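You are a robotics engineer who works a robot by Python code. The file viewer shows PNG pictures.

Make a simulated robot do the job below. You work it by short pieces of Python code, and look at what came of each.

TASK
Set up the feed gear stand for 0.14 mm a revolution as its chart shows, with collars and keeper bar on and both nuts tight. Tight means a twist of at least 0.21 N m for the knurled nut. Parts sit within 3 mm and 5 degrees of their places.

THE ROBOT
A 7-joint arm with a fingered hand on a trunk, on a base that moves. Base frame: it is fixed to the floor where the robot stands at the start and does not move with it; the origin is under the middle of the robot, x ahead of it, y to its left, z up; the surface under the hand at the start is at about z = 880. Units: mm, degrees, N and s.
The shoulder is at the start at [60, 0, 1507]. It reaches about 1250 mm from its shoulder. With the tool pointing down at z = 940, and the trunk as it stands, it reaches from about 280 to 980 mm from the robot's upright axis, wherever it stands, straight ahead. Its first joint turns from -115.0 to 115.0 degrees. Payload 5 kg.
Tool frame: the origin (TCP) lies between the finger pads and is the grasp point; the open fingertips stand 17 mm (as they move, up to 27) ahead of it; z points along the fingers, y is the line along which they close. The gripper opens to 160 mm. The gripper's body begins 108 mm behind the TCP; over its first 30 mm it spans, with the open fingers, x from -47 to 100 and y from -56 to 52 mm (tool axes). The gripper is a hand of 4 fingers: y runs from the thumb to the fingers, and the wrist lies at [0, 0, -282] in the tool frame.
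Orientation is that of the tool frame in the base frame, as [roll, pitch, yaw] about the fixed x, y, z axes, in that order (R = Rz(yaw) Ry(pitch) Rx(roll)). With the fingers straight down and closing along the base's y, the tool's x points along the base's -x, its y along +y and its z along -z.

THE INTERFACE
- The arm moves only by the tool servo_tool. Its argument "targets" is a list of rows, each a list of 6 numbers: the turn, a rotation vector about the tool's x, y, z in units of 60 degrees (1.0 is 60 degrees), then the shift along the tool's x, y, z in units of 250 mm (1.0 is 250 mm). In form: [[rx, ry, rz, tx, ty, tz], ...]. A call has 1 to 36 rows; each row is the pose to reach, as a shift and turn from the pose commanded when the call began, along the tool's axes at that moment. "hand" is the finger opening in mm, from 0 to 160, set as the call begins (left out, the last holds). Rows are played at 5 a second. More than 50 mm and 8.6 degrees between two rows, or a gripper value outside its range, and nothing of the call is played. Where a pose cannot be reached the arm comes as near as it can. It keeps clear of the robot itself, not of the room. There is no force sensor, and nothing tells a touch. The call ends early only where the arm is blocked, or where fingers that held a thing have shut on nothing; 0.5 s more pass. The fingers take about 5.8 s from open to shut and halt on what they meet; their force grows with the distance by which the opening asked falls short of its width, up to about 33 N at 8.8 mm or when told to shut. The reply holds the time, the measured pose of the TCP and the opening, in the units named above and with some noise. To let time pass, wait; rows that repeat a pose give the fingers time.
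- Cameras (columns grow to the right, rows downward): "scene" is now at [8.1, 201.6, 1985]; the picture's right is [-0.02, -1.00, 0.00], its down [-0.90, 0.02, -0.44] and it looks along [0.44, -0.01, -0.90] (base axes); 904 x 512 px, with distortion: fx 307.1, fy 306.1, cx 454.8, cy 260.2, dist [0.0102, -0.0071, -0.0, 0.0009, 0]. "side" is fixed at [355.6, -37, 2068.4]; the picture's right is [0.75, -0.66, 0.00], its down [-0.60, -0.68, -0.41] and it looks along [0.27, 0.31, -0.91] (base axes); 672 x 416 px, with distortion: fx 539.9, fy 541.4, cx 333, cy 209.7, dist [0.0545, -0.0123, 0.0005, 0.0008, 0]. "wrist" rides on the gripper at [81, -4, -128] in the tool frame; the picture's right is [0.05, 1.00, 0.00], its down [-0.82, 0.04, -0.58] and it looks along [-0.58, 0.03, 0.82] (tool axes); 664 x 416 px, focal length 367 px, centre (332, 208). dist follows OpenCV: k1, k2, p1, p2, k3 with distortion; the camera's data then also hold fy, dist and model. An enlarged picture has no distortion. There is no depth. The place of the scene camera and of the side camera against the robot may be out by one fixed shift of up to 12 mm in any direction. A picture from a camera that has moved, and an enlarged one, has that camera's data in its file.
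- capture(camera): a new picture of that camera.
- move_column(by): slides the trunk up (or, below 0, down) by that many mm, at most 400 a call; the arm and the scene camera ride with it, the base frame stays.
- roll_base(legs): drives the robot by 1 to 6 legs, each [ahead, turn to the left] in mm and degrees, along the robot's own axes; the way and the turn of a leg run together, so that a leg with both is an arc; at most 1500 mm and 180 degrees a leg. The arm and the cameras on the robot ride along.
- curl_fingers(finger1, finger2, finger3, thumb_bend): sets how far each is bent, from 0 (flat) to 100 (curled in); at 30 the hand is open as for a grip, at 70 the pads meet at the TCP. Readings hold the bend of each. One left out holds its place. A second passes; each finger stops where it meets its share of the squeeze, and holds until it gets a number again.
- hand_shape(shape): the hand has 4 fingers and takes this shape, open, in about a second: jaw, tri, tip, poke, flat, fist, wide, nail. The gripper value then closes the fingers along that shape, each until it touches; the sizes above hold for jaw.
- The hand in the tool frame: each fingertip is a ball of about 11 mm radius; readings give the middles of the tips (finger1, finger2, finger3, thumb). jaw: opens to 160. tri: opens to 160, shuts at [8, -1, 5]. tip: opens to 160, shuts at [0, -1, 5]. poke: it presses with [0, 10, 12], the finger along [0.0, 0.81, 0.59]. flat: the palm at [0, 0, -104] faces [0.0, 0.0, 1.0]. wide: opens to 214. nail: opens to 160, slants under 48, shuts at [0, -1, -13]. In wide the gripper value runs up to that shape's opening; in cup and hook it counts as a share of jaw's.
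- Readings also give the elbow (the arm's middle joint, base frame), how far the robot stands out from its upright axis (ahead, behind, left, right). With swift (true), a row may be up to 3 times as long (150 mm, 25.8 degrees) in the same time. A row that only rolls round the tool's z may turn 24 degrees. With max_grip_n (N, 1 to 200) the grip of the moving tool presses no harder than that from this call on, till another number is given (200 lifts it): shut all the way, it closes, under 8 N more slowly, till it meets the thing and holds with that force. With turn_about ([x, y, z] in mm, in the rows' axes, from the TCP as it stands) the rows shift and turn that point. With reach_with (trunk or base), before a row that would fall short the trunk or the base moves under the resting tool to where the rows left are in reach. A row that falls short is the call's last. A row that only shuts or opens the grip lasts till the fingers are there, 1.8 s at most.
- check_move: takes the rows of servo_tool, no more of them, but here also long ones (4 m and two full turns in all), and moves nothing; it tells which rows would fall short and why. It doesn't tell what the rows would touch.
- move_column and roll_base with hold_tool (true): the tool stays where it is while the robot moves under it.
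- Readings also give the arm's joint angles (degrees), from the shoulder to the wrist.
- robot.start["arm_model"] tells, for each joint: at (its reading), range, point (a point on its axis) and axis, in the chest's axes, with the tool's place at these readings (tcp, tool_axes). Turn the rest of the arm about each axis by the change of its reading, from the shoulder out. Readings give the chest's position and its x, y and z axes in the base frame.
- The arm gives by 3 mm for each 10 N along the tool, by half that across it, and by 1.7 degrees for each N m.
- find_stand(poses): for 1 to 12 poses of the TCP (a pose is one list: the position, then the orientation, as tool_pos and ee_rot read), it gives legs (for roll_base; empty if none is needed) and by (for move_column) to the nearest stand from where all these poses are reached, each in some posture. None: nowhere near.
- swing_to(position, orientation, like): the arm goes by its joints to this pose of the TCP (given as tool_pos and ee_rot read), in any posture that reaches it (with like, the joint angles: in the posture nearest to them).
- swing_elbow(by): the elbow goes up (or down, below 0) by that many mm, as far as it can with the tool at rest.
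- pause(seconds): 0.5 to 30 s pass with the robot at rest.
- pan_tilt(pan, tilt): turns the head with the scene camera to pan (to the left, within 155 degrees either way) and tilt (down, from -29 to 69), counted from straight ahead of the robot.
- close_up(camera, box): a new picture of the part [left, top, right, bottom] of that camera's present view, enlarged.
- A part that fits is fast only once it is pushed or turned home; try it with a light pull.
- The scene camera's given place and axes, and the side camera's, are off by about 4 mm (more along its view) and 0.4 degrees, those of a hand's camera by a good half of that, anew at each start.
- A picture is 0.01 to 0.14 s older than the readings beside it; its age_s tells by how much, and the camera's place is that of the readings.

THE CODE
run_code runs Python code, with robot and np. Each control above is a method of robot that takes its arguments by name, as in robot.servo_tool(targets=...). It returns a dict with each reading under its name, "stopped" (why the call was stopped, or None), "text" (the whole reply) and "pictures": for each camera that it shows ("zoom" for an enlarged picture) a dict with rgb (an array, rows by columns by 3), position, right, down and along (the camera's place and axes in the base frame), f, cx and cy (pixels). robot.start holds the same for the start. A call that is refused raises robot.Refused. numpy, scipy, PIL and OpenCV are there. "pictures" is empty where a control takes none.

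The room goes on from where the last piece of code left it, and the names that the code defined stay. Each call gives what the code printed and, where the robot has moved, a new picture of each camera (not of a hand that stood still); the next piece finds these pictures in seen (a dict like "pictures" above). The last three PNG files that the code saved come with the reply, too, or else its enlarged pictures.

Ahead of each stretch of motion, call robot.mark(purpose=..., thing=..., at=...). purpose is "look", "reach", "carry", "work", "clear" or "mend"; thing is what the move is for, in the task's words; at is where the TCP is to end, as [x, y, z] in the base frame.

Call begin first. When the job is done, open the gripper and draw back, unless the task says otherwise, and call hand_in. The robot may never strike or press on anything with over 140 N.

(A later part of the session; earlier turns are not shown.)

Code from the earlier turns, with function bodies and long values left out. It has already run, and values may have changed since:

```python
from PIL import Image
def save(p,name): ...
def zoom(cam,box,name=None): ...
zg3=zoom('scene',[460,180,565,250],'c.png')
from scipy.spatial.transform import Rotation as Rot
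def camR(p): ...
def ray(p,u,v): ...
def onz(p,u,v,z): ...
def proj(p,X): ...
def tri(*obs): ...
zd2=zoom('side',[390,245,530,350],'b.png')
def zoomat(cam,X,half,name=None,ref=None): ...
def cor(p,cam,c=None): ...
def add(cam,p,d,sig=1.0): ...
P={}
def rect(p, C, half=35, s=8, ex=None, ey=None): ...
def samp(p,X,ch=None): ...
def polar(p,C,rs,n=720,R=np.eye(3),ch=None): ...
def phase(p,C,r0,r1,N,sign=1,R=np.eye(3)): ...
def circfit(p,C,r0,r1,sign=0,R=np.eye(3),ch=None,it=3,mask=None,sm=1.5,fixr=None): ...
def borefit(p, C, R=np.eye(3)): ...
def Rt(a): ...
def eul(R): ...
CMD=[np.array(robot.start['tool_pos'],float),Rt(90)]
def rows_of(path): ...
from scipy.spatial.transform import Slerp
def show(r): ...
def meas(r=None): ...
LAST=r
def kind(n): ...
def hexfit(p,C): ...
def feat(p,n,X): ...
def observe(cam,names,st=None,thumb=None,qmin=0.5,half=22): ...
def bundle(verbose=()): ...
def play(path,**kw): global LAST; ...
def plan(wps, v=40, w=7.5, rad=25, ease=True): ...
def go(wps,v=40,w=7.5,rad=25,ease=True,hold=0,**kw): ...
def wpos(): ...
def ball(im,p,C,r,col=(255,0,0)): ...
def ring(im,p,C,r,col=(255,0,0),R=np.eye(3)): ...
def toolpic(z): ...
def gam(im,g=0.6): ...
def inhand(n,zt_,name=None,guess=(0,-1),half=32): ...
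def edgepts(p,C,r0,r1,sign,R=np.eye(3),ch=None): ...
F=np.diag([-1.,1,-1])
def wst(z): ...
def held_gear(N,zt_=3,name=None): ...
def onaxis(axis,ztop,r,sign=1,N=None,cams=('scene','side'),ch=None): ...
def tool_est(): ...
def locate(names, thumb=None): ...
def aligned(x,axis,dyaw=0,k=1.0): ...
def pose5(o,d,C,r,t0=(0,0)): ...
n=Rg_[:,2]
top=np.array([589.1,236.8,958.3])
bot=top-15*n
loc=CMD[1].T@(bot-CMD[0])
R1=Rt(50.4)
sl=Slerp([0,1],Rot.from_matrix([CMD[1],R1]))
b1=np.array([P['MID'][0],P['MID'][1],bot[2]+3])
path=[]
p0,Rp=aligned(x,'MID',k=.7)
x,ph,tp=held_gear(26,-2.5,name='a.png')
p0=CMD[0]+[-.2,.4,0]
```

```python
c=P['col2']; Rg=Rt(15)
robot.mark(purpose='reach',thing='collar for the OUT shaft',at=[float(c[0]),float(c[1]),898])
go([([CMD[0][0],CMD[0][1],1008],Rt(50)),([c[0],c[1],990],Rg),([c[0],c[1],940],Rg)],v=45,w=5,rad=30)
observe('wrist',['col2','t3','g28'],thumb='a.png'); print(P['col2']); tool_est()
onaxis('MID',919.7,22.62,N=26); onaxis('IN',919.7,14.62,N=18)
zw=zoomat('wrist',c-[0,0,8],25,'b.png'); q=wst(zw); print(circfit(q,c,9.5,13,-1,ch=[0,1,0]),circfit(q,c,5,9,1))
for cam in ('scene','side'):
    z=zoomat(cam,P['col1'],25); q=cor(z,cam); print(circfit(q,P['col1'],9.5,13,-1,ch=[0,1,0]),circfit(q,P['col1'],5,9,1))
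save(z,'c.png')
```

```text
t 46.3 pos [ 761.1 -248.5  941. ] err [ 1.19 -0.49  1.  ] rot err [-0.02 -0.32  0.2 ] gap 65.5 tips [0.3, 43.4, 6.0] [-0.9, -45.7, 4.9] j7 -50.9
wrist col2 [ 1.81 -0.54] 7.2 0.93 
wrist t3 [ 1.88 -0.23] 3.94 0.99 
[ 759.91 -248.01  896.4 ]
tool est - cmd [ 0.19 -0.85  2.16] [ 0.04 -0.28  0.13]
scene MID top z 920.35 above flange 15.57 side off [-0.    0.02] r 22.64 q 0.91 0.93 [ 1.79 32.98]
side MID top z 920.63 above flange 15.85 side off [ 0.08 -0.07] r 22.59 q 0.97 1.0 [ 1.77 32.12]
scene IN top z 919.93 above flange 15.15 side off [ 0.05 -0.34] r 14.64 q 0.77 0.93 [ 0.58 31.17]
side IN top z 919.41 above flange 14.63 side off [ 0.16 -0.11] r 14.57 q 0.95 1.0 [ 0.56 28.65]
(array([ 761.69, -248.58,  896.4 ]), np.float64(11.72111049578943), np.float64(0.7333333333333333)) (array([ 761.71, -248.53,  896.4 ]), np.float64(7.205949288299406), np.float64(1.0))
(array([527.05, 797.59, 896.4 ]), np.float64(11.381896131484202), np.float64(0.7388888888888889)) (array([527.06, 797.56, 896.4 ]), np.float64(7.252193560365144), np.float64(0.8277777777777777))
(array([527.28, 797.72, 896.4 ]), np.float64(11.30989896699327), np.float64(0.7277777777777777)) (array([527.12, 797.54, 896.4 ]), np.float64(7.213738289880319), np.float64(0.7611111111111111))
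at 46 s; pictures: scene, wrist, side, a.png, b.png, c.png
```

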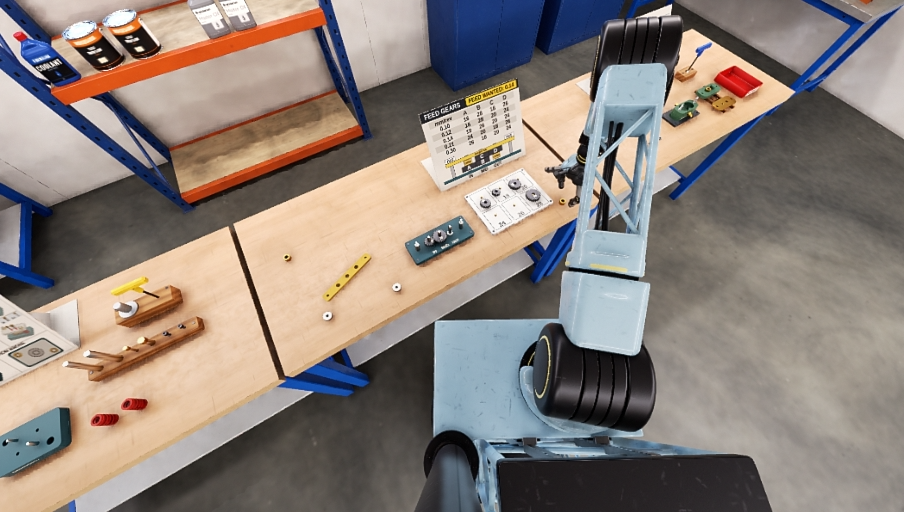

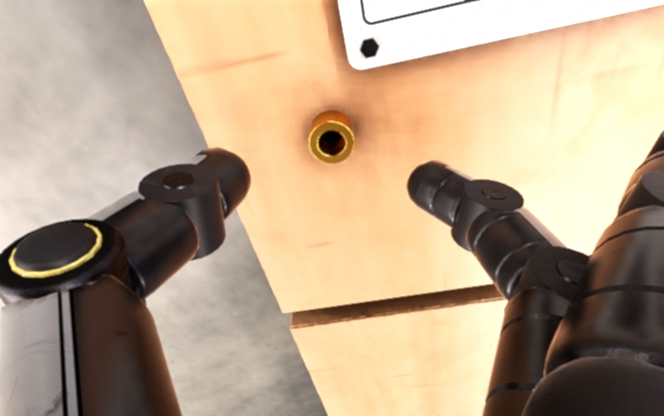

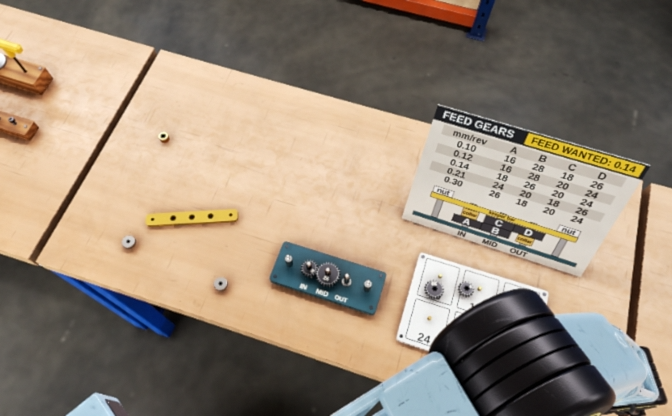

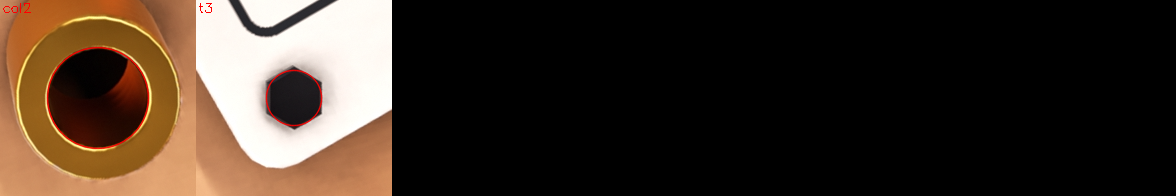

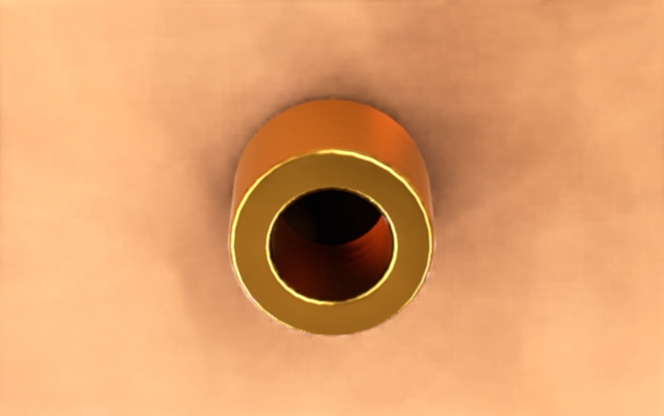

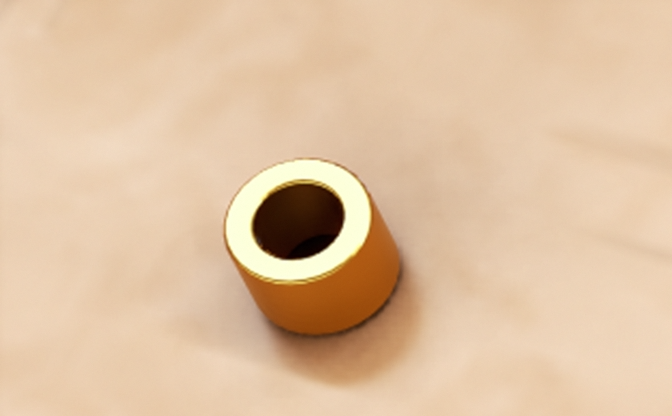

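```python
tg=np.array([761.0,-247.8,896.8])+Rg@[0,0.3,0]
go([(tg+[0,0,22],Rg),(tg,Rg)],v=11,hand=33)
def incol(zt_=1,name=None):
    p,R=meas(); z=zoomat('wrist',p+R@[0,0,zt_+3],28); q=toolpic(z); o=circfit(q,[0,-.5,zt_],4.5,9.5,1,F); o=circfit(q,o[0],6.3,8,1,F); print('collar in tool',o)
    if name: Image.fromarray(gam(z['rgb'],.7)).save(name)
    return o
o=incol(1,'b.png')
if abs(o[0][0])<1.3:
    r=play([(tg,Rg)],hand=0,max_grip_n=8); show(r); incol(1,'a.png')
```

```text
t 48.0 pos [ 761.4 -247.6  897.8] err [0.11 0.12 1.  ] rot err [-0.14 -0.25  0.3 ] gap 32.7 tips [0.3, 25.5, 6.2] [0.2, -28.8, 3.6] j7 -51.8
collar in tool (array([1.46, 1.27, 1.  ]), np.float64(7.043033139986877), np.float64(1.0))
at 48 s; pictures: scene, wrist, side, b.png
```

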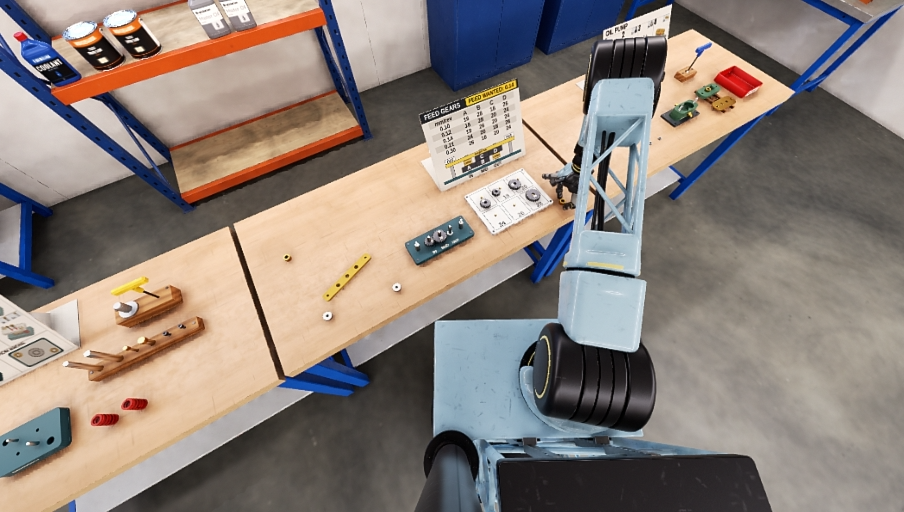

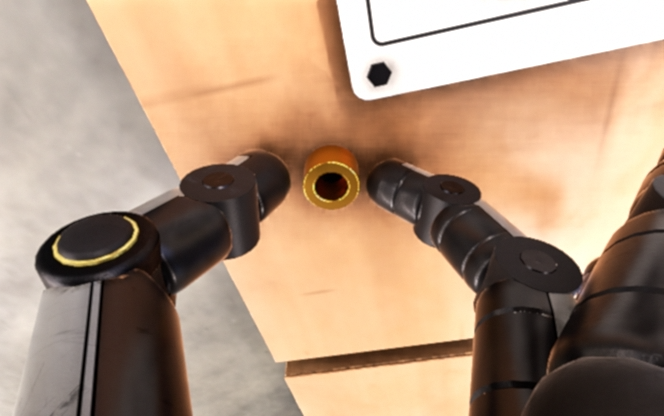

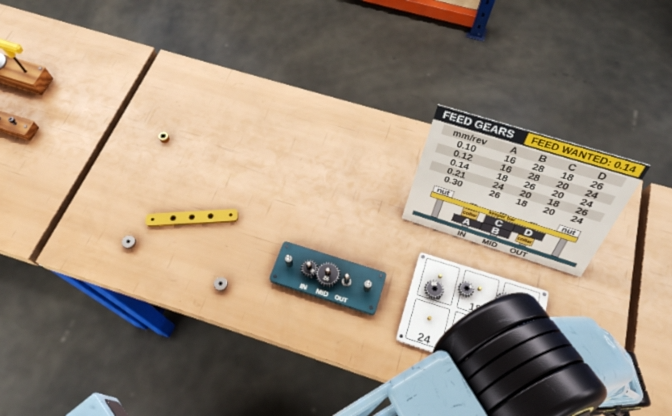

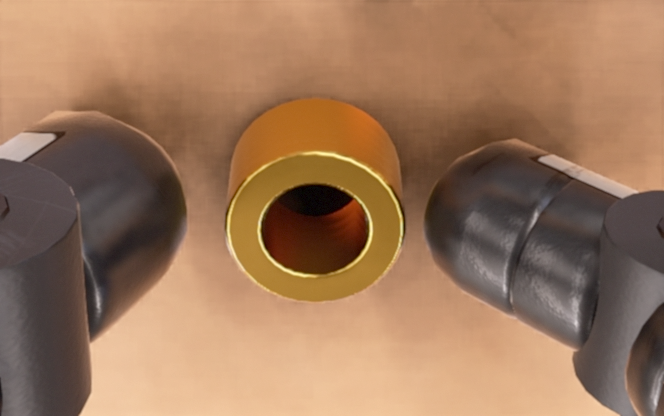

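```python
tg=CMD[0]+Rg@[0.5,1.2,1.6]
r=play([(tg,Rg)]*5,hand=0,max_grip_n=8); show(r); o=incol(1,'b.png')
if 17<r['finger_gap']<25 and abs(o[0][0])<2.5:
    robot.mark(purpose='carry',thing='collar onto the OUT shaft',at=[615.3,204.3,922])
    Rp=Rt(42); m=P['OUT']
    go([(CMD[0]+[0,0,30],Rg),(CMD[0]+[0,0,105],Rg),([m[0],m[1],1005],Rp),([m[0],m[1],980],Rp)],v=42,w=5,rad=35)
    locate(['IN','MID','postR','shR','OUTb']); tool_est(); incol(1,'a.png')
```

```text
t 49.6 pos [ 761.6 -247.2  897.6] err [-0.72 -0.27  2.4 ] rot err [0.1  0.03 0.2 ] gap 21.1 tips [0.1, 19.3, 6.2] [-0.4, -23.0, 4.3] j7 -51.6
{'stopped': None, 'time': 49.6, 'tool_pos': [761.6, -247.2, 897.6], 'ee_rot': [180.0, -0.1, 105.2], 'finger_gap': 21.1, 'bend': [13.0, 66.0, 14.0, 64.0], 'fingertips': [[30.3, 111.9, -4.9], [0.1, 19.3, 6.2], [-30.5, 110.9, -3.9], [-0.4, -23.0, 4.3]], 'joint angles': [10.6, 68.4, -13.4, 82.8, 24.0, 31.7, -51.6], 'chest position': [0.5, 0.0, 1406.0]}
collar in tool (array([ 0.92, -0.35,  1.  ]), np.float64(7.046243517419513), np.float64(1.0))
t 53.2 pos [615.3 204.7 980.5] err [0.   0.49 0.5 ] rot err [-0.14  0.01  0.1 ] gap 19.8 tips [0.1, 19.3, 6.2] [-0.4, -23.0, 4.3] j7 -41.1
MID [-0.52 -0.43] 3.47 0.89
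postR [-0.58 -0.39] 3.0 0.73
shR [-0.55 -0.46] 7.6 0.65
OUTb [-0.61 -0.41] 10.24 0.76
station [ 0.67  0.08  0.03 -0.    0.01 -0.  ] res [ 0.03 -0.01 -0.02  0.02  0.02 -0.04 -0.04  0.02]
tool est - cmd [-0.1   0.14  0.59] [-0.14 -0.03  0.1 ]
collar in tool (array([ 1.18, -0.06,  1.  ]), np.float64(7.061188939901061), np.float64(0.8333333333333334))
at 53 s; pictures: scene, wrist, side, b.png, a.png
```

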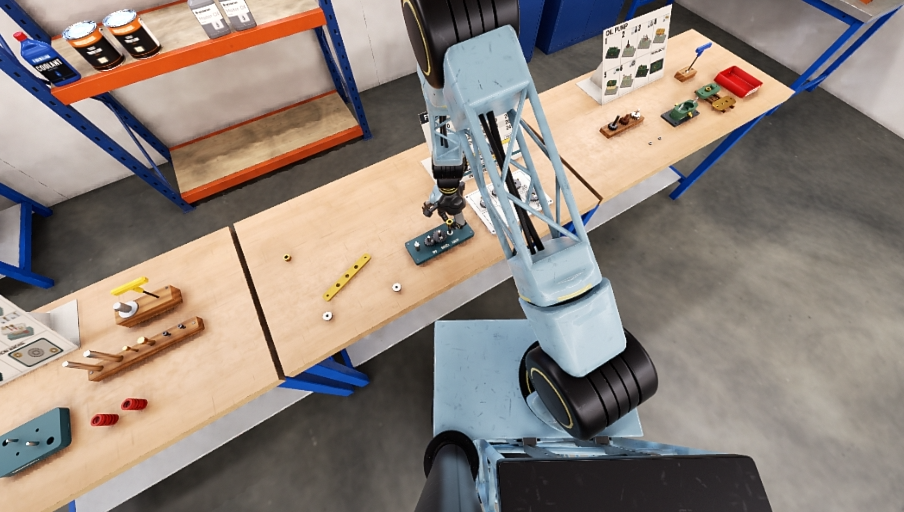

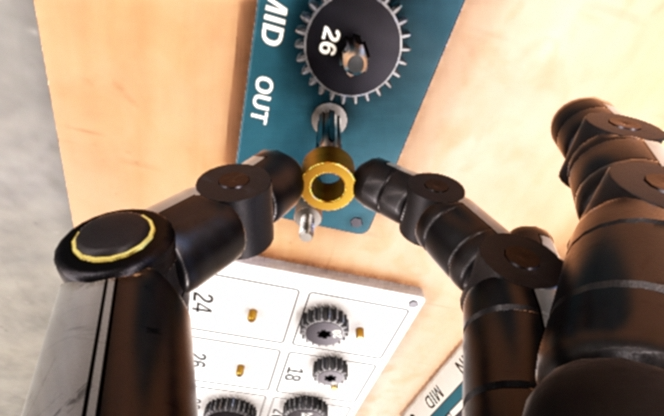

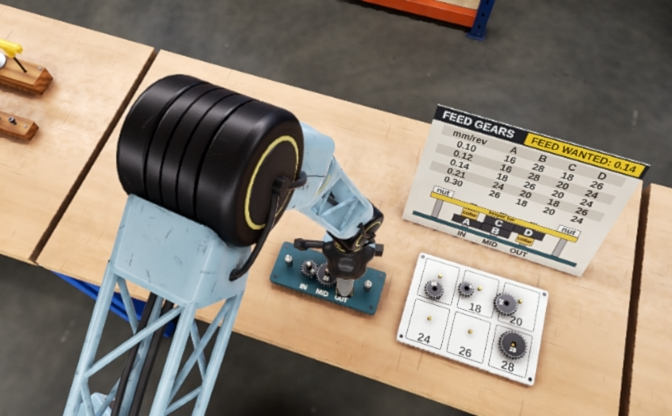

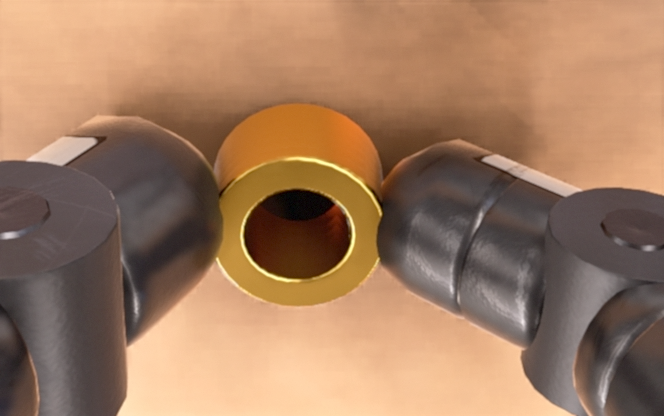

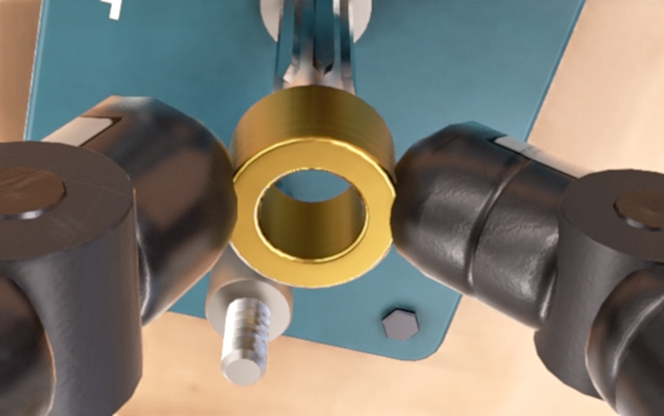

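```python
def held_round(r0,r1,zt_=1.2,name=None):
    p,R=tool_est(); X=p+R@[0,0,zt_]; z=zoomat('wrist',X,26); q=wst(z); C=circfit(q,X,r0-1.5,r1+1.5,1)[0]; C,r,ql=circfit(q,C,r0,r1,1)
    zs=zoomat('scene',X-[0,0,15],35,name); qs=cor(zs,'scene'); Cs,rs_,qs_=circfit(qs,C,r0-1,r1+1,1)
    T=tri((q,*proj(q,C)),(qs,*proj(qs,Cs))); print('wrist',C,round(r,2),round(ql,2),'scene',Cs,round(rs_,2),round(qs_,2),'tri',T)
    return C,T[0],qs_
C,T,ql=held_round(6.3,8,name='b.png')
X=(C+T)/2 if ql>.5 and np.linalg.norm(C-T)<2.5 else C
p0=CMD[0]+np.append(P['OUT'][:2]-X[:2],0); print(p0-CMD[0])
go([(p0-[0,0,7],Rp),(p0-[0,0,28],Rp)],v=5,rad=2)
o=incol(1,'a.png')
if not LAST['stopped'] and abs(o[0][0]-1.1)<1 and abs(o[1]-7.05)<.15:
    go([([p0[0],p0[1],922.0],Rp)],v=7); zoomat('wrist',CMD[0],45,'c.png')
```

```text
tool est - cmd [-0.1   0.14  0.59] [-0.14 -0.03  0.1 ]
wrist [614.45 205.07 979.39] 7.08 0.82 scene [614.31 204.3  979.39] 7.49 0.73 tri (array([615.18, 204.34, 977.91]), array([0.09, 0.09]))
[ 0.48 -0.49  0.  ]
t 55.0 pos [616.2 204.7 953.9] err [0.42 0.98 1.9 ] rot err [-0.07  0.07  0.1 ] gap 19.8 tips [0.1, 19.3, 6.2] [-0.4, -23.0, 4.3] j7 -41.4
collar in tool (array([ 0.97, -0.2 ,  1.  ]), np.float64(6.958870911954539), np.float64(0.5222222222222223))
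t 56.7 pos [615.6 203.3 922.5] err [-0.18 -0.42  0.5 ] rot err [-0.07  0.07  0.1 ] gap 20.0 tips [0.1, 19.3, 6.2] [-0.4, -23.0, 4.3] j7 -41.5
at 57 s; pictures: scene, wrist, side, b.png, a.png, c.png
```

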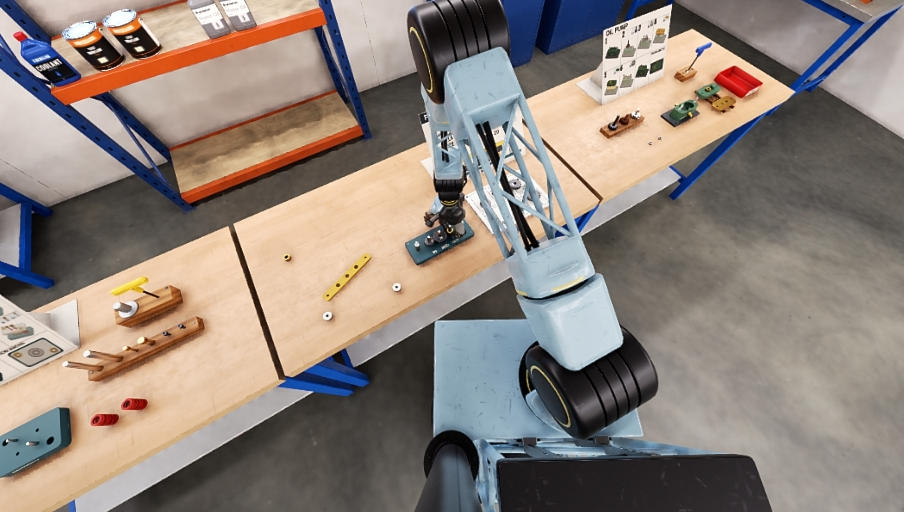

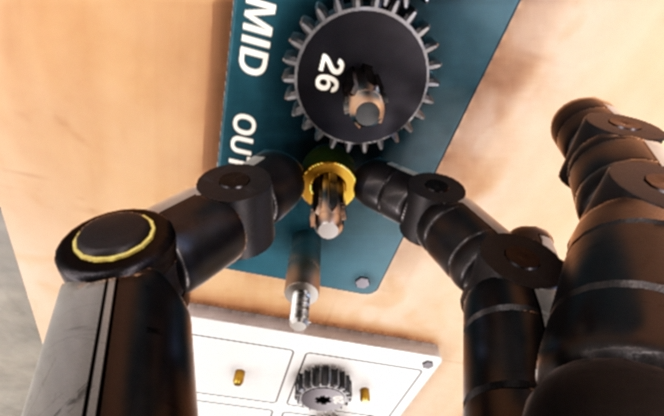

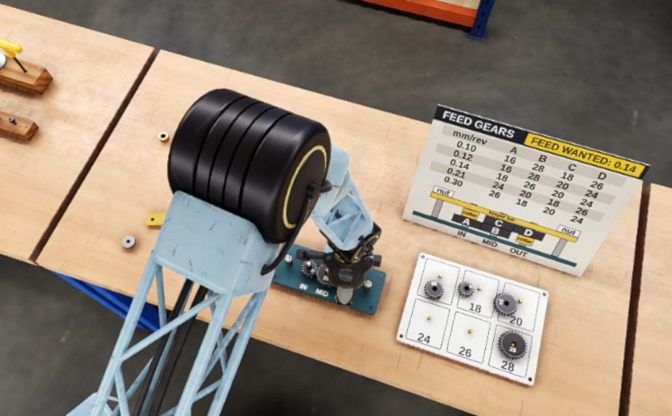

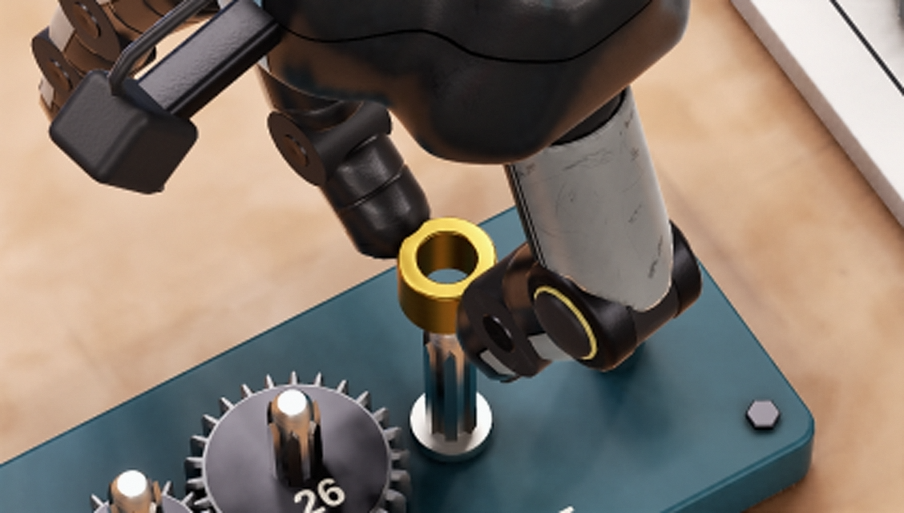

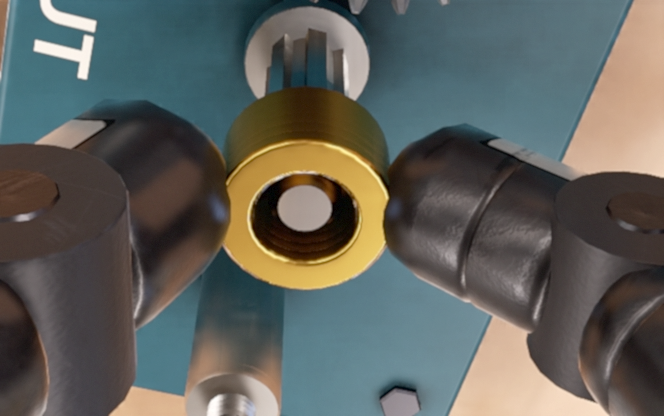

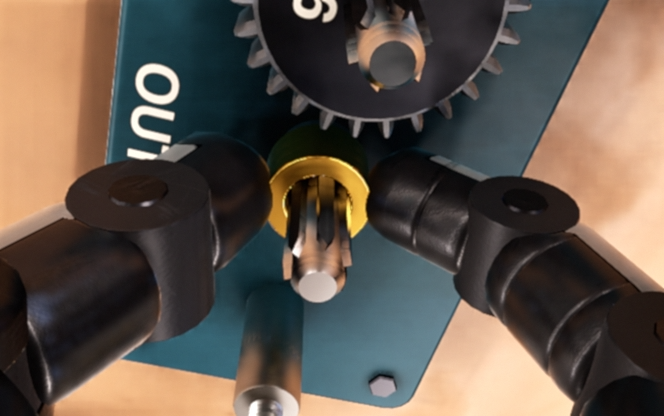

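```python
print('pegs',[tri((cor(zg3,'scene'),*a),(cor(zd2,'side'),*b))[0] for a,b in [((212,229),(260,122)),((339,164),(416,169)),((461,102),(575,218))]])
robot.mark(purpose='clear',thing='collar on the OUT shaft',at=[615,204,1000])
play([tuple(CMD)],hand=32)
g=P['g20']; TX=Rot.from_euler('x',-1.5,degrees=True).as_matrix(); Rg=Rt(58.9)@TX
robot.mark(purpose='reach',thing='gear C (20 teeth)',at=[float(g[0]),float(g[1]),909])
go([([CMD[0][0],CMD[0][1],1003],Rp),([g[0],g[1],990],Rg),([g[0],g[1],945],Rg)],v=32,w=5,rad=30,hand=53)
o=observe('wrist',['g20','g16','g24']); p,R=tool_est(); print(o['g20']-p)
onaxis('OUT',920.8,11.4,sign=-1,ch=[0,1,0])
```

```text
pegs [array([784.17,  75.23, 898.64]), array([828.43,  -2.56, 900.94]), array([873.34, -80.21, 900.88])]
t 58.3 pos [615.7 203.5 922.4] err [-0.08 -0.22  0.4 ] rot err [-0.07  0.07  0.1 ] gap 30.2 tips [0.1, 26.4, 6.8] [0.4, -28.5, 4.2] j7 -41.5
t 61.2 pos [748.2  61.6 946. ] err [-1.13 -0.85  1.  ] rot err [ 0.19  0.12 -0.  ] gap 51.4 tips [-0.5, 37.8, 7.1] [0.6, -39.9, 5.1] j7 -63.7
wrist g20 [ 1.08 -0.15] 6.54 0.84 
wrist g16 [ 0.14 -0.76] 6.52 0.86 
wrist g24 [ 1.65 -0.95] 6.53 0.85 
tool est - cmd [-0.09 -1.13  3.35] [ 0.2   0.06 -0.14]
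[  1.18   0.99 -39.41]
scene OUT top z 920.3 above flange 15.52 side off [ 0.   -0.39] r 11.54 q 0.48 0.94 
side OUT top z 919.46 above flange 14.68 side off [-0.28  0.3 ] r 11.3 q 0.11 0.21
at 61 s; pictures: scene, wrist, side, 360_zoom.png, 363_zoom.png, 365_zoom.png
```

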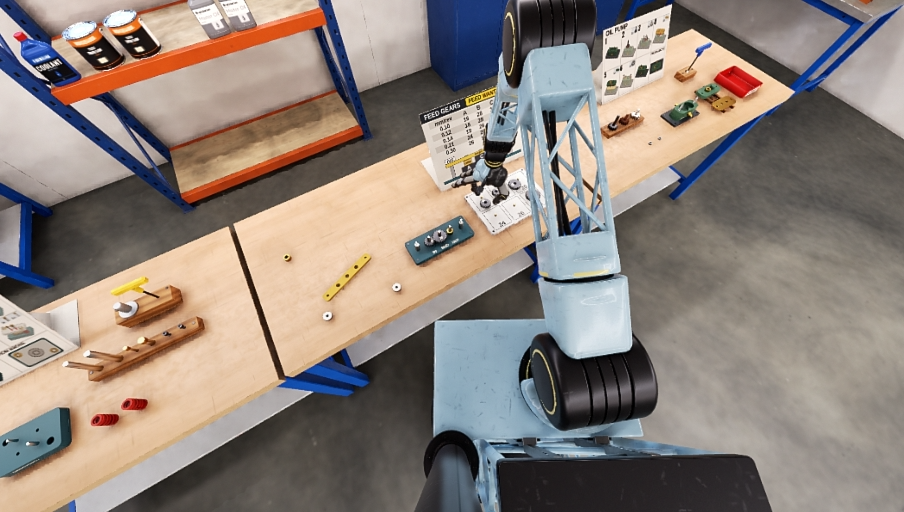

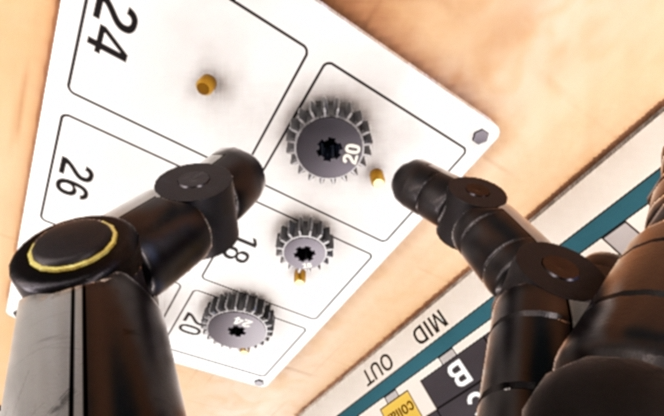

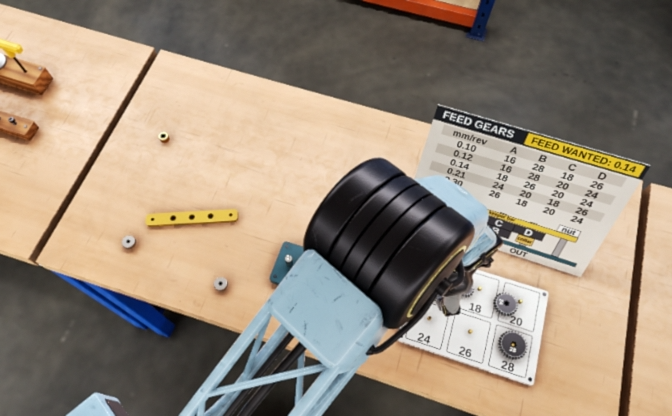

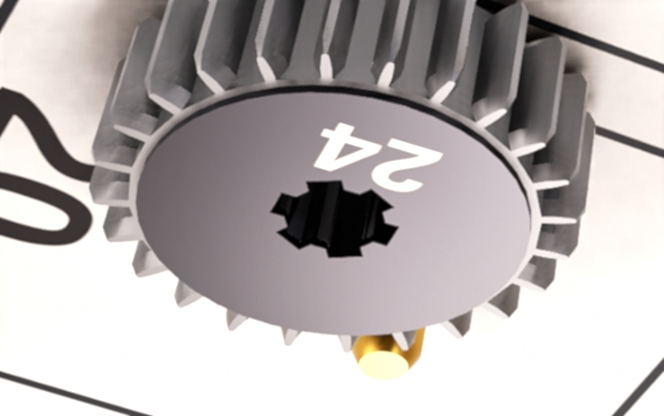

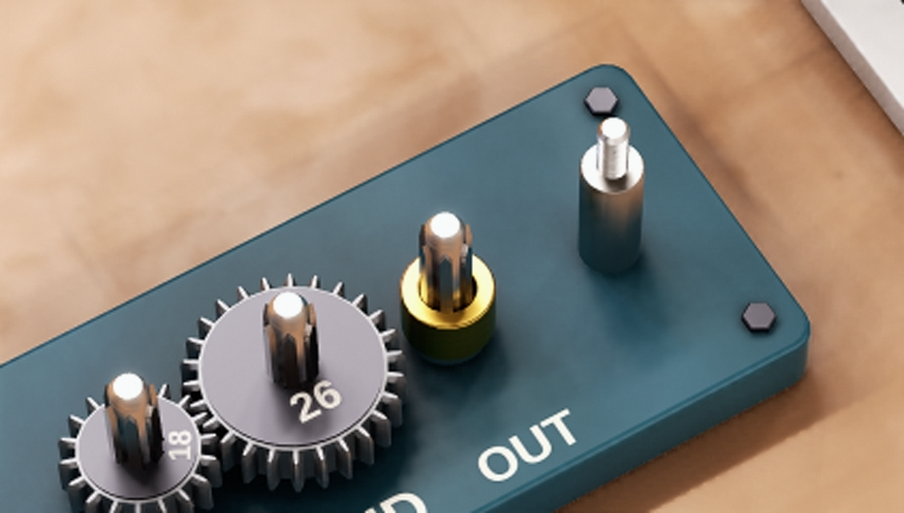

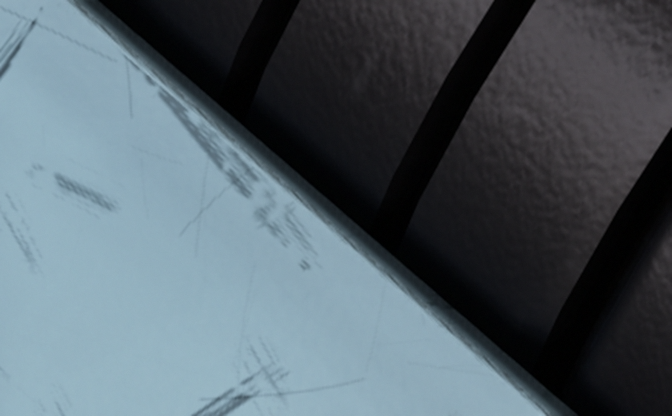

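```python
tg=np.array([g[0]+1.0,g[1]+.8,906.5])
go([(tg+[0,0,20],Rg),(tg,Rg)],v=12)
r=play([(tg,Rg)],hand=0,max_grip_n=10); show(r)
def gear_in_tool(N,zt_=2,name=None):
    p,R=meas(); z=zoomat('wrist',p+R@[0,0,zt_],N+9); q=toolpic(z); r=N-3.38
    C=borefit(q,[0,0,zt_],F)[0]; C2,r2,ql=circfit(q,C,r-1.3,r+.8,1,F)
    x,e=pose5(*edgepts(q,C2,r2-.7,r2+.6,1,F),C2,r); print('in tool',x,round(e,3))
    if name: Image.fromarray(gam(z['rgb'],.7)).save(name)
    return x
x0=gear_in_tool(20,name='a.png')
```

```text
t 62.6 pos [749.6  62.9 911.9] err [-0.73 -0.35  5.4 ] rot err [ 0.02  0.22 -0.2 ] gap 51.5 tips [-0.5, 37.8, 7.1] [0.2, -39.0, 3.8] j7 -63.2
t 64.8 pos [750.9  62.9 910.3] err [ 0.57 -0.35  3.8 ] rot err [-0.48  0.17 -0.1 ] gap 39.7 tips [-0.1, 28.2, 6.2] [0.2, -33.2, 3.5] j7 -62.8
{'stopped': None, 'time': 64.8, 'tool_pos': [750.9, 62.9, 910.3], 'ee_rot': [179.0, 0.1, 148.8], 'finger_gap': 39.7, 'bend': [14.0, 62.0, 14.0, 59.0], 'fingertips': [[30.0, 111.1, -4.6], [-0.1, 28.2, 6.2], [-29.8, 110.6, -3.0], [0.2, -33.2, 3.5]], 'joint angles': [-7.8, 62.9, -4.1, 93.3, 10.9, 23.6, -62.8], 'chest position': [0.3, -0.1, 1406.0]}
in tool [ 0.29 -0.91  3.29  1.02 -0.96] 0.02
at 65 s; pictures: scene, wrist, side, a.png
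```

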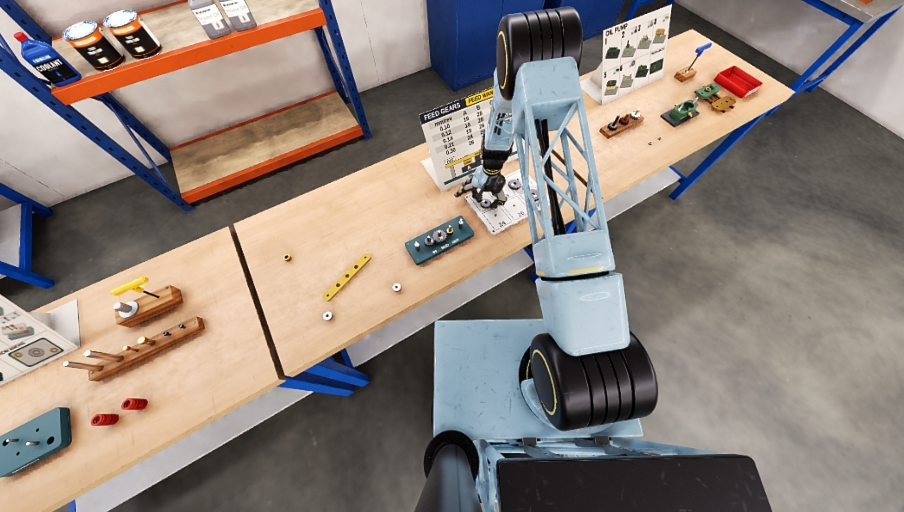

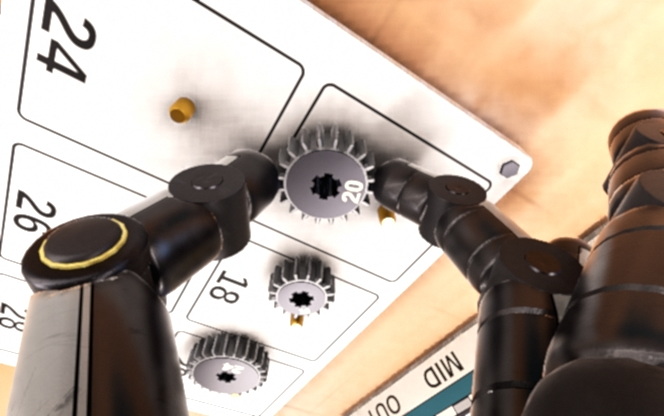

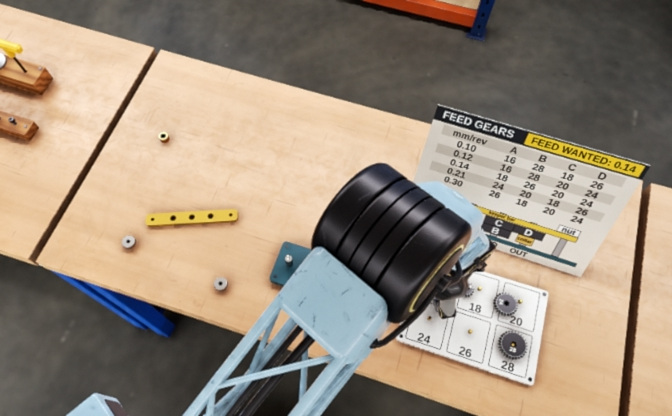

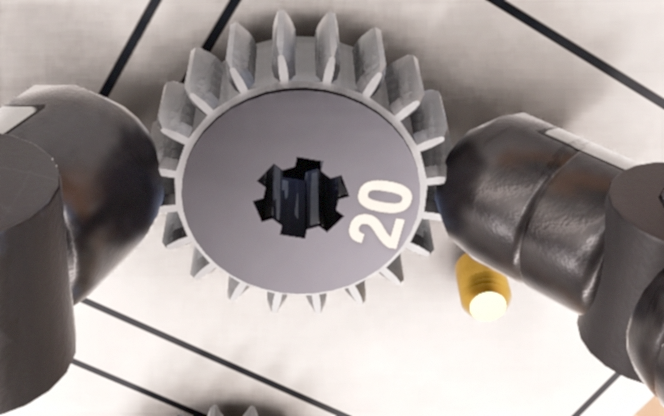

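```python
robot.mark(purpose='carry',thing='gear C (20 teeth) onto the MID shaft',at=[593.4,242.3,939])
Rp=Rt(38.3)@Rot.from_euler('x',-1.0,degrees=True).as_matrix(); m=P['MID']+[.6,.6,0]
go([(CMD[0]+[0,0,30],CMD[1]),(CMD[0]+[0,0,92],CMD[1]),([m[0],m[1],998],Rp),([m[0],m[1],975],Rp)],v=32,w=5,rad=30)
gear_in_tool(20)
locate(['IN','OUT','postR','shR']); x,ph,tp=held_gear(20,3,name='a.png'); print(P['MID']); tool_est();
zz=zoomat('scene',P['MID'],45,'b.png')
```

```text
t 67.9 pos [593.5 242.2 974.7] err [-0.43 -0.71 -0.3 ] rot err [0.22 0.05 0.1 ] gap 39.1 tips [-0.1, 28.2, 6.2] [0.2, -33.2, 3.5] j7 -37.9
in tool [ 0.22 -0.51  3.88  1.42 -0.31] 0.026
IN [-0.25 -1.09] 3.5 0.86
OUT [ 0.02 -1.38] 3.53 0.78
postR [ 0.12 -1.46] 3.0 0.71
shR [ 0.02 -1.42] 7.65 0.76
station [ 0.86 -0.76  0.11  0.   -0.    0.01] res [-0.06 -0.02  0.04 -0.05  0.04  0.03 -0.02  0.02]
gear top [593.91 241.88 971.57  -0.38   0.19] e 0.022 bore [594.08 241.62 971.57] groove 59.8 0.71 tooth [11.63 16.11] rel cmd [-0.02 -1.03 -3.43]
[593.33 242.31 949.67]
tool est - cmd [ 0.46 -0.96  0.44] [0.17 0.06 0.04]
at 68 s; pictures: scene, wrist, side, a.png, b.png
```

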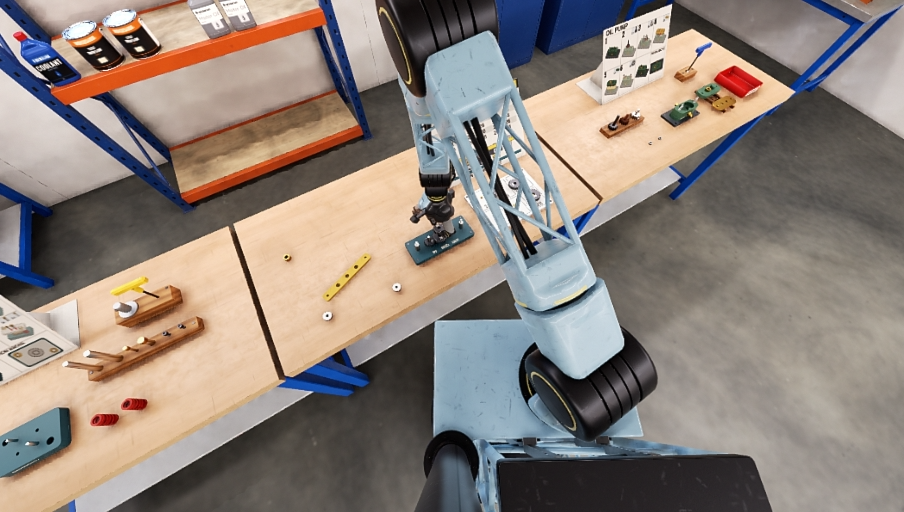

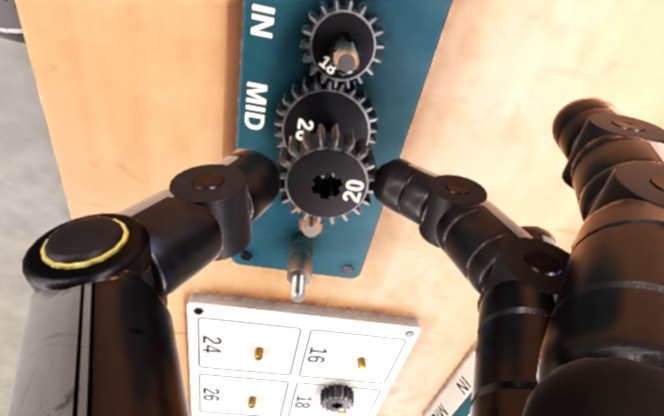

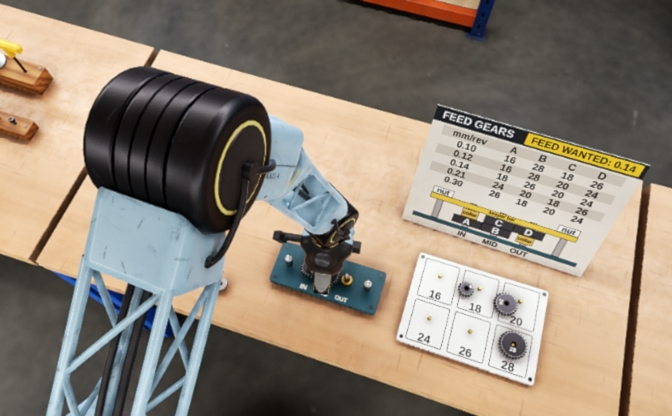

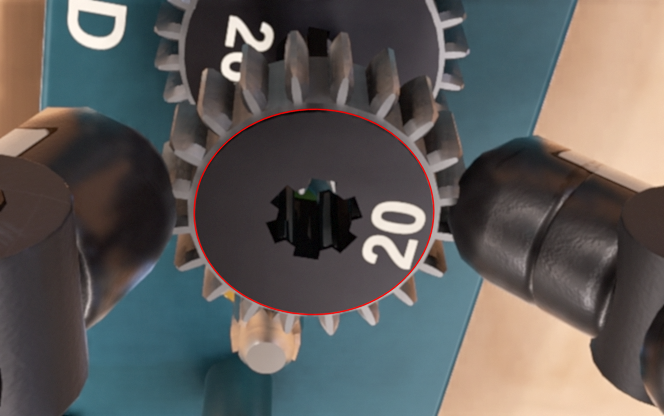

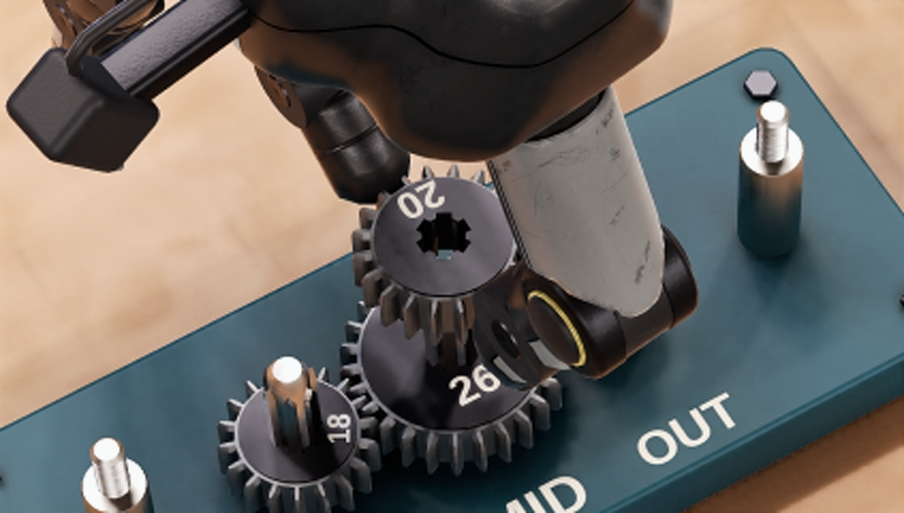

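```python
def cross(x,N,zz):
    qs=cor(zz,'scene'); d0=feat(qs,'postR',P['postR'])[0]-P['postR']; Cs,rs_,ql=circfit(qs,x[:3],N-4.8,N-2.4,1)
    q=wst(robot.capture(camera='wrist')['pictures']['wrist']); T=tri((q,*proj(q,x[:3])),(qs,*proj(qs,Cs-d0))); print('scene',Cs,round(rs_,2),round(ql,2),d0,'tri',T); return T[0],ql
T,ql=cross(x,20,zz)
if ql>.4 and np.linalg.norm(T-x[:3])<2.5: x[:3]=(x[:3]+2*T)/3
p0,Rp=aligned(x,'MID',k=0); print(p0-CMD[0])
go([(p0-[0,0,3],Rp),(p0-[0,0,21],Rp)],v=4,rad=1)
x1=gear_in_tool(20,name='a.png')
if not LAST['stopped'] and np.abs(x1[3:]).max()<4 and x1[2]>2:
    go([([p0[0],p0[1],938.8],Rp)],v=5); zoomat('wrist',CMD[0],45,'b.png'); zoomat('scene',P['MID']-[0,0,15],45,'c.png')
```

```text
scene [593.71 242.11 971.57] 16.66 0.65 [-0.19  0.01  0.  ] tri (array([593.72, 242.07, 971.93]), array([0.04, 0.04]))
[-0.45  0.3   0.  ]
t 69.8 pos [594.7 241.3 955.8] err [ 1.22 -1.9   1.8 ] rot err [0.22 0.05 0.1 ] gap 38.9 tips [-0.1, 28.2, 6.2] [0.2, -33.2, 3.5] j7 -38.1
in tool [ 0.22 -0.46  3.95  1.3  -1.65] 0.025
t 71.1 pos [592.9 243.2 939.8] err [-0.58 -0.    1.  ] rot err [0.22 0.05 0.1 ] gap 38.4 tips [-0.1, 28.2, 6.2] [0.2, -33.2, 3.5] j7 -38.2
at 71 s; pictures: scene, wrist, side, a.png, b.png, c.png
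```

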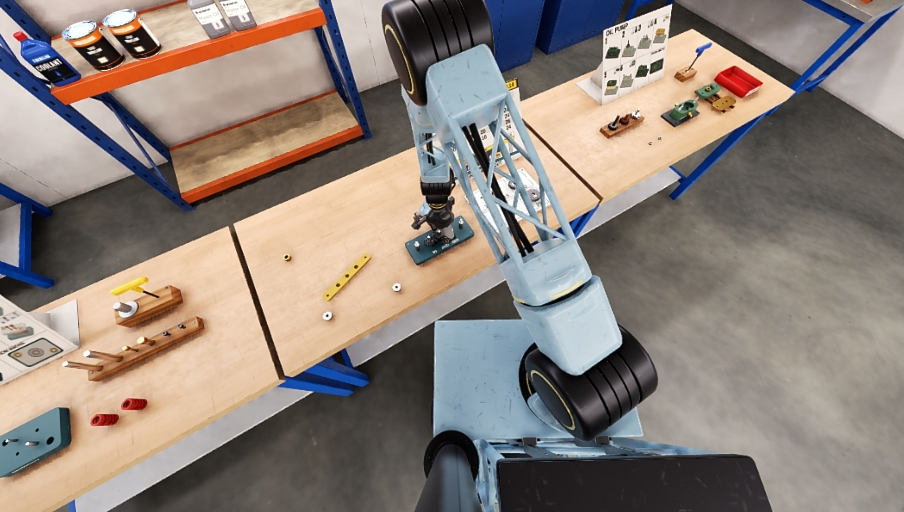

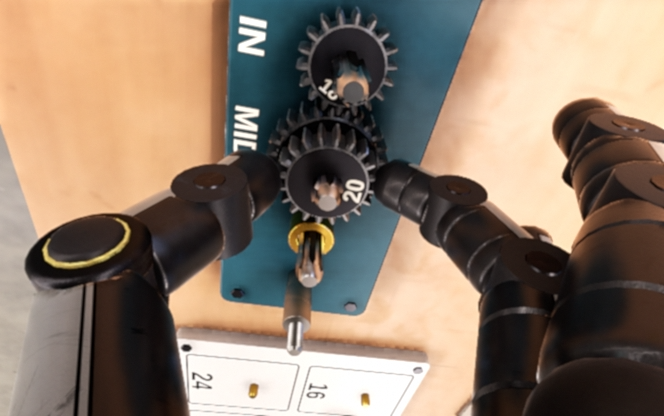

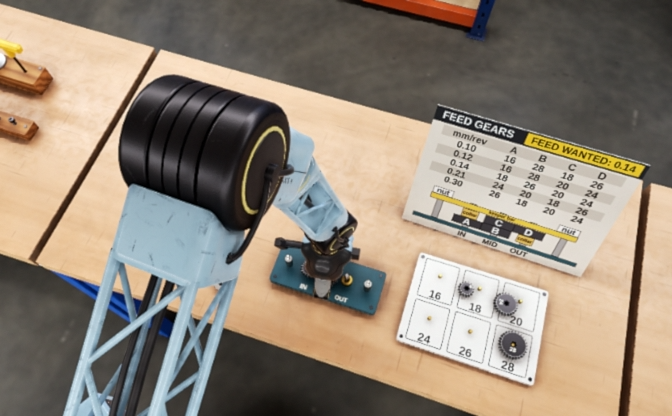

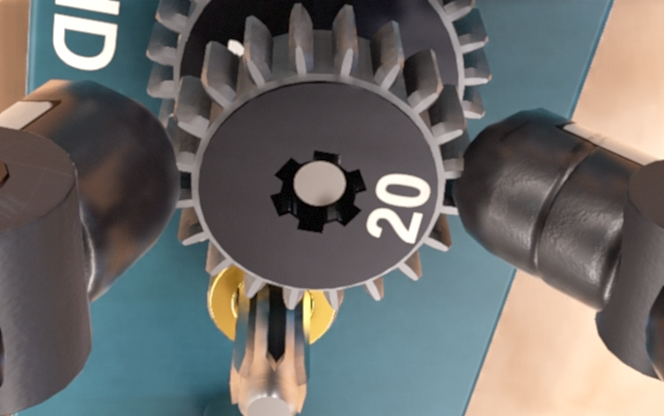

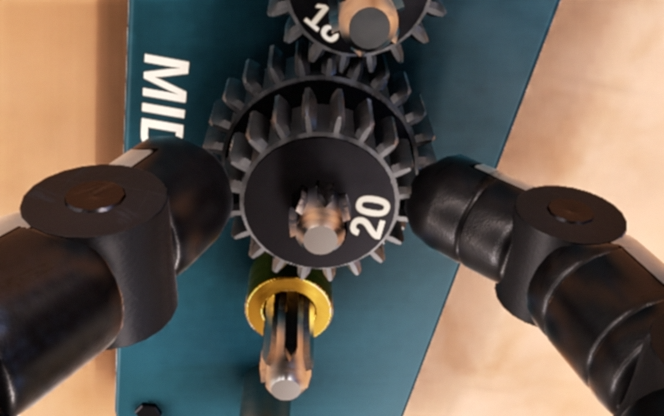

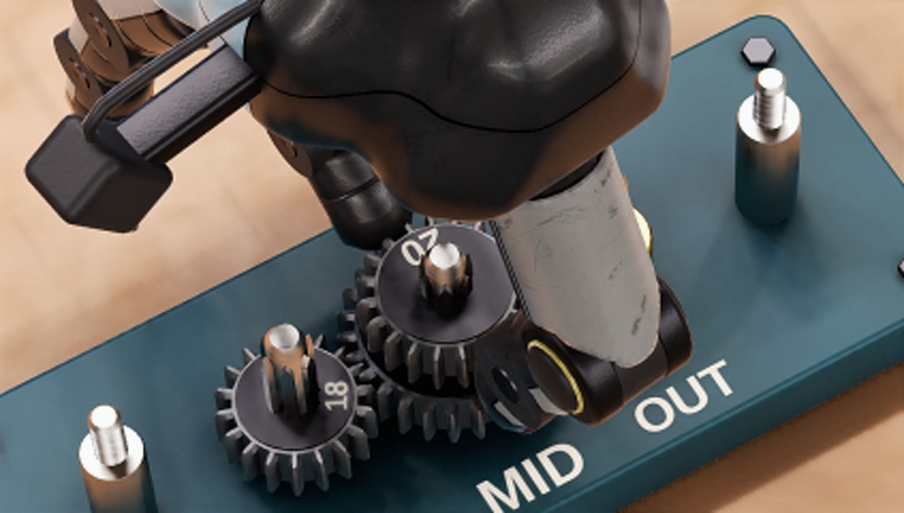

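```python
robot.mark(purpose='clear',thing='gear C (20 teeth)',at=[593,242,1000])
play([tuple(CMD)],hand=52)
g=P['g24']; Rg=Rt(78.2)
robot.mark(purpose='reach',thing='gear D (24 teeth)',at=[float(g[0]),float(g[1]),910])
go([([CMD[0][0],CMD[0][1],1003],Rp),([g[0]-40,g[1]+20,995],Rt(72)),([g[0],g[1],980],Rg),([g[0],g[1],940],Rg)],v=36,w=5.5,rad=30,hand=61)
o=observe('wrist',['g24','g28']); p,R=tool_est(); print(o['g24']-p)
onaxis('MID',936.3,16.62,N=20,cams=('scene',))
z=zoomat('wrist',g,33,'a.png'); q=wst(z); print(borefit(q,o['g24']),phase(q,o['g24']-[0,0,.3],22.1,23.7,24))
z=zoomat('scene',P['OUT']+[-10,15,-15],35,'b.png')
```

```text
t 72.7 pos [593.1 242.7 940.1] err [-0.38 -0.5   1.3 ] rot err [0.22 0.05 0.1 ] gap 51.9 tips [-0.5, 36.4, 5.5] [0.7, -38.8, 3.3] j7 -38.2
t 76.3 pos [841.1 -66.3 942. ] err [-1.24 -2.84  2.  ] rot err [ 0.12  0.08 -0.  ] gap 59.7 tips [-0.2, 41.2, 5.9] [-0.6, -43.1, 4.8] j7 -84.1
wrist g24 [-0.1   0.34] 6.49 0.84 
wrist g28 [0.2  0.55] 6.53 0.8 
tool est - cmd [-0.93 -2.31  0.82] [ 0.07 -0.03 -0.08]
[  0.83   2.65 -31.87]
scene MID top z 935.53 above flange 30.75 side off [-0.01  0.18] r 16.64 q 0.9 0.86 [11.76 32.68]
(array([842.19, -63.14, 908.95]), np.float64(32.337975526831194), array([5.11, 6.46]), np.float64(0.8638888888888889)) (np.float64(10.677270821893803), np.float64(14.223636135762357))
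at 76 s; pictures: scene, wrist, side, a.png, b.png
```

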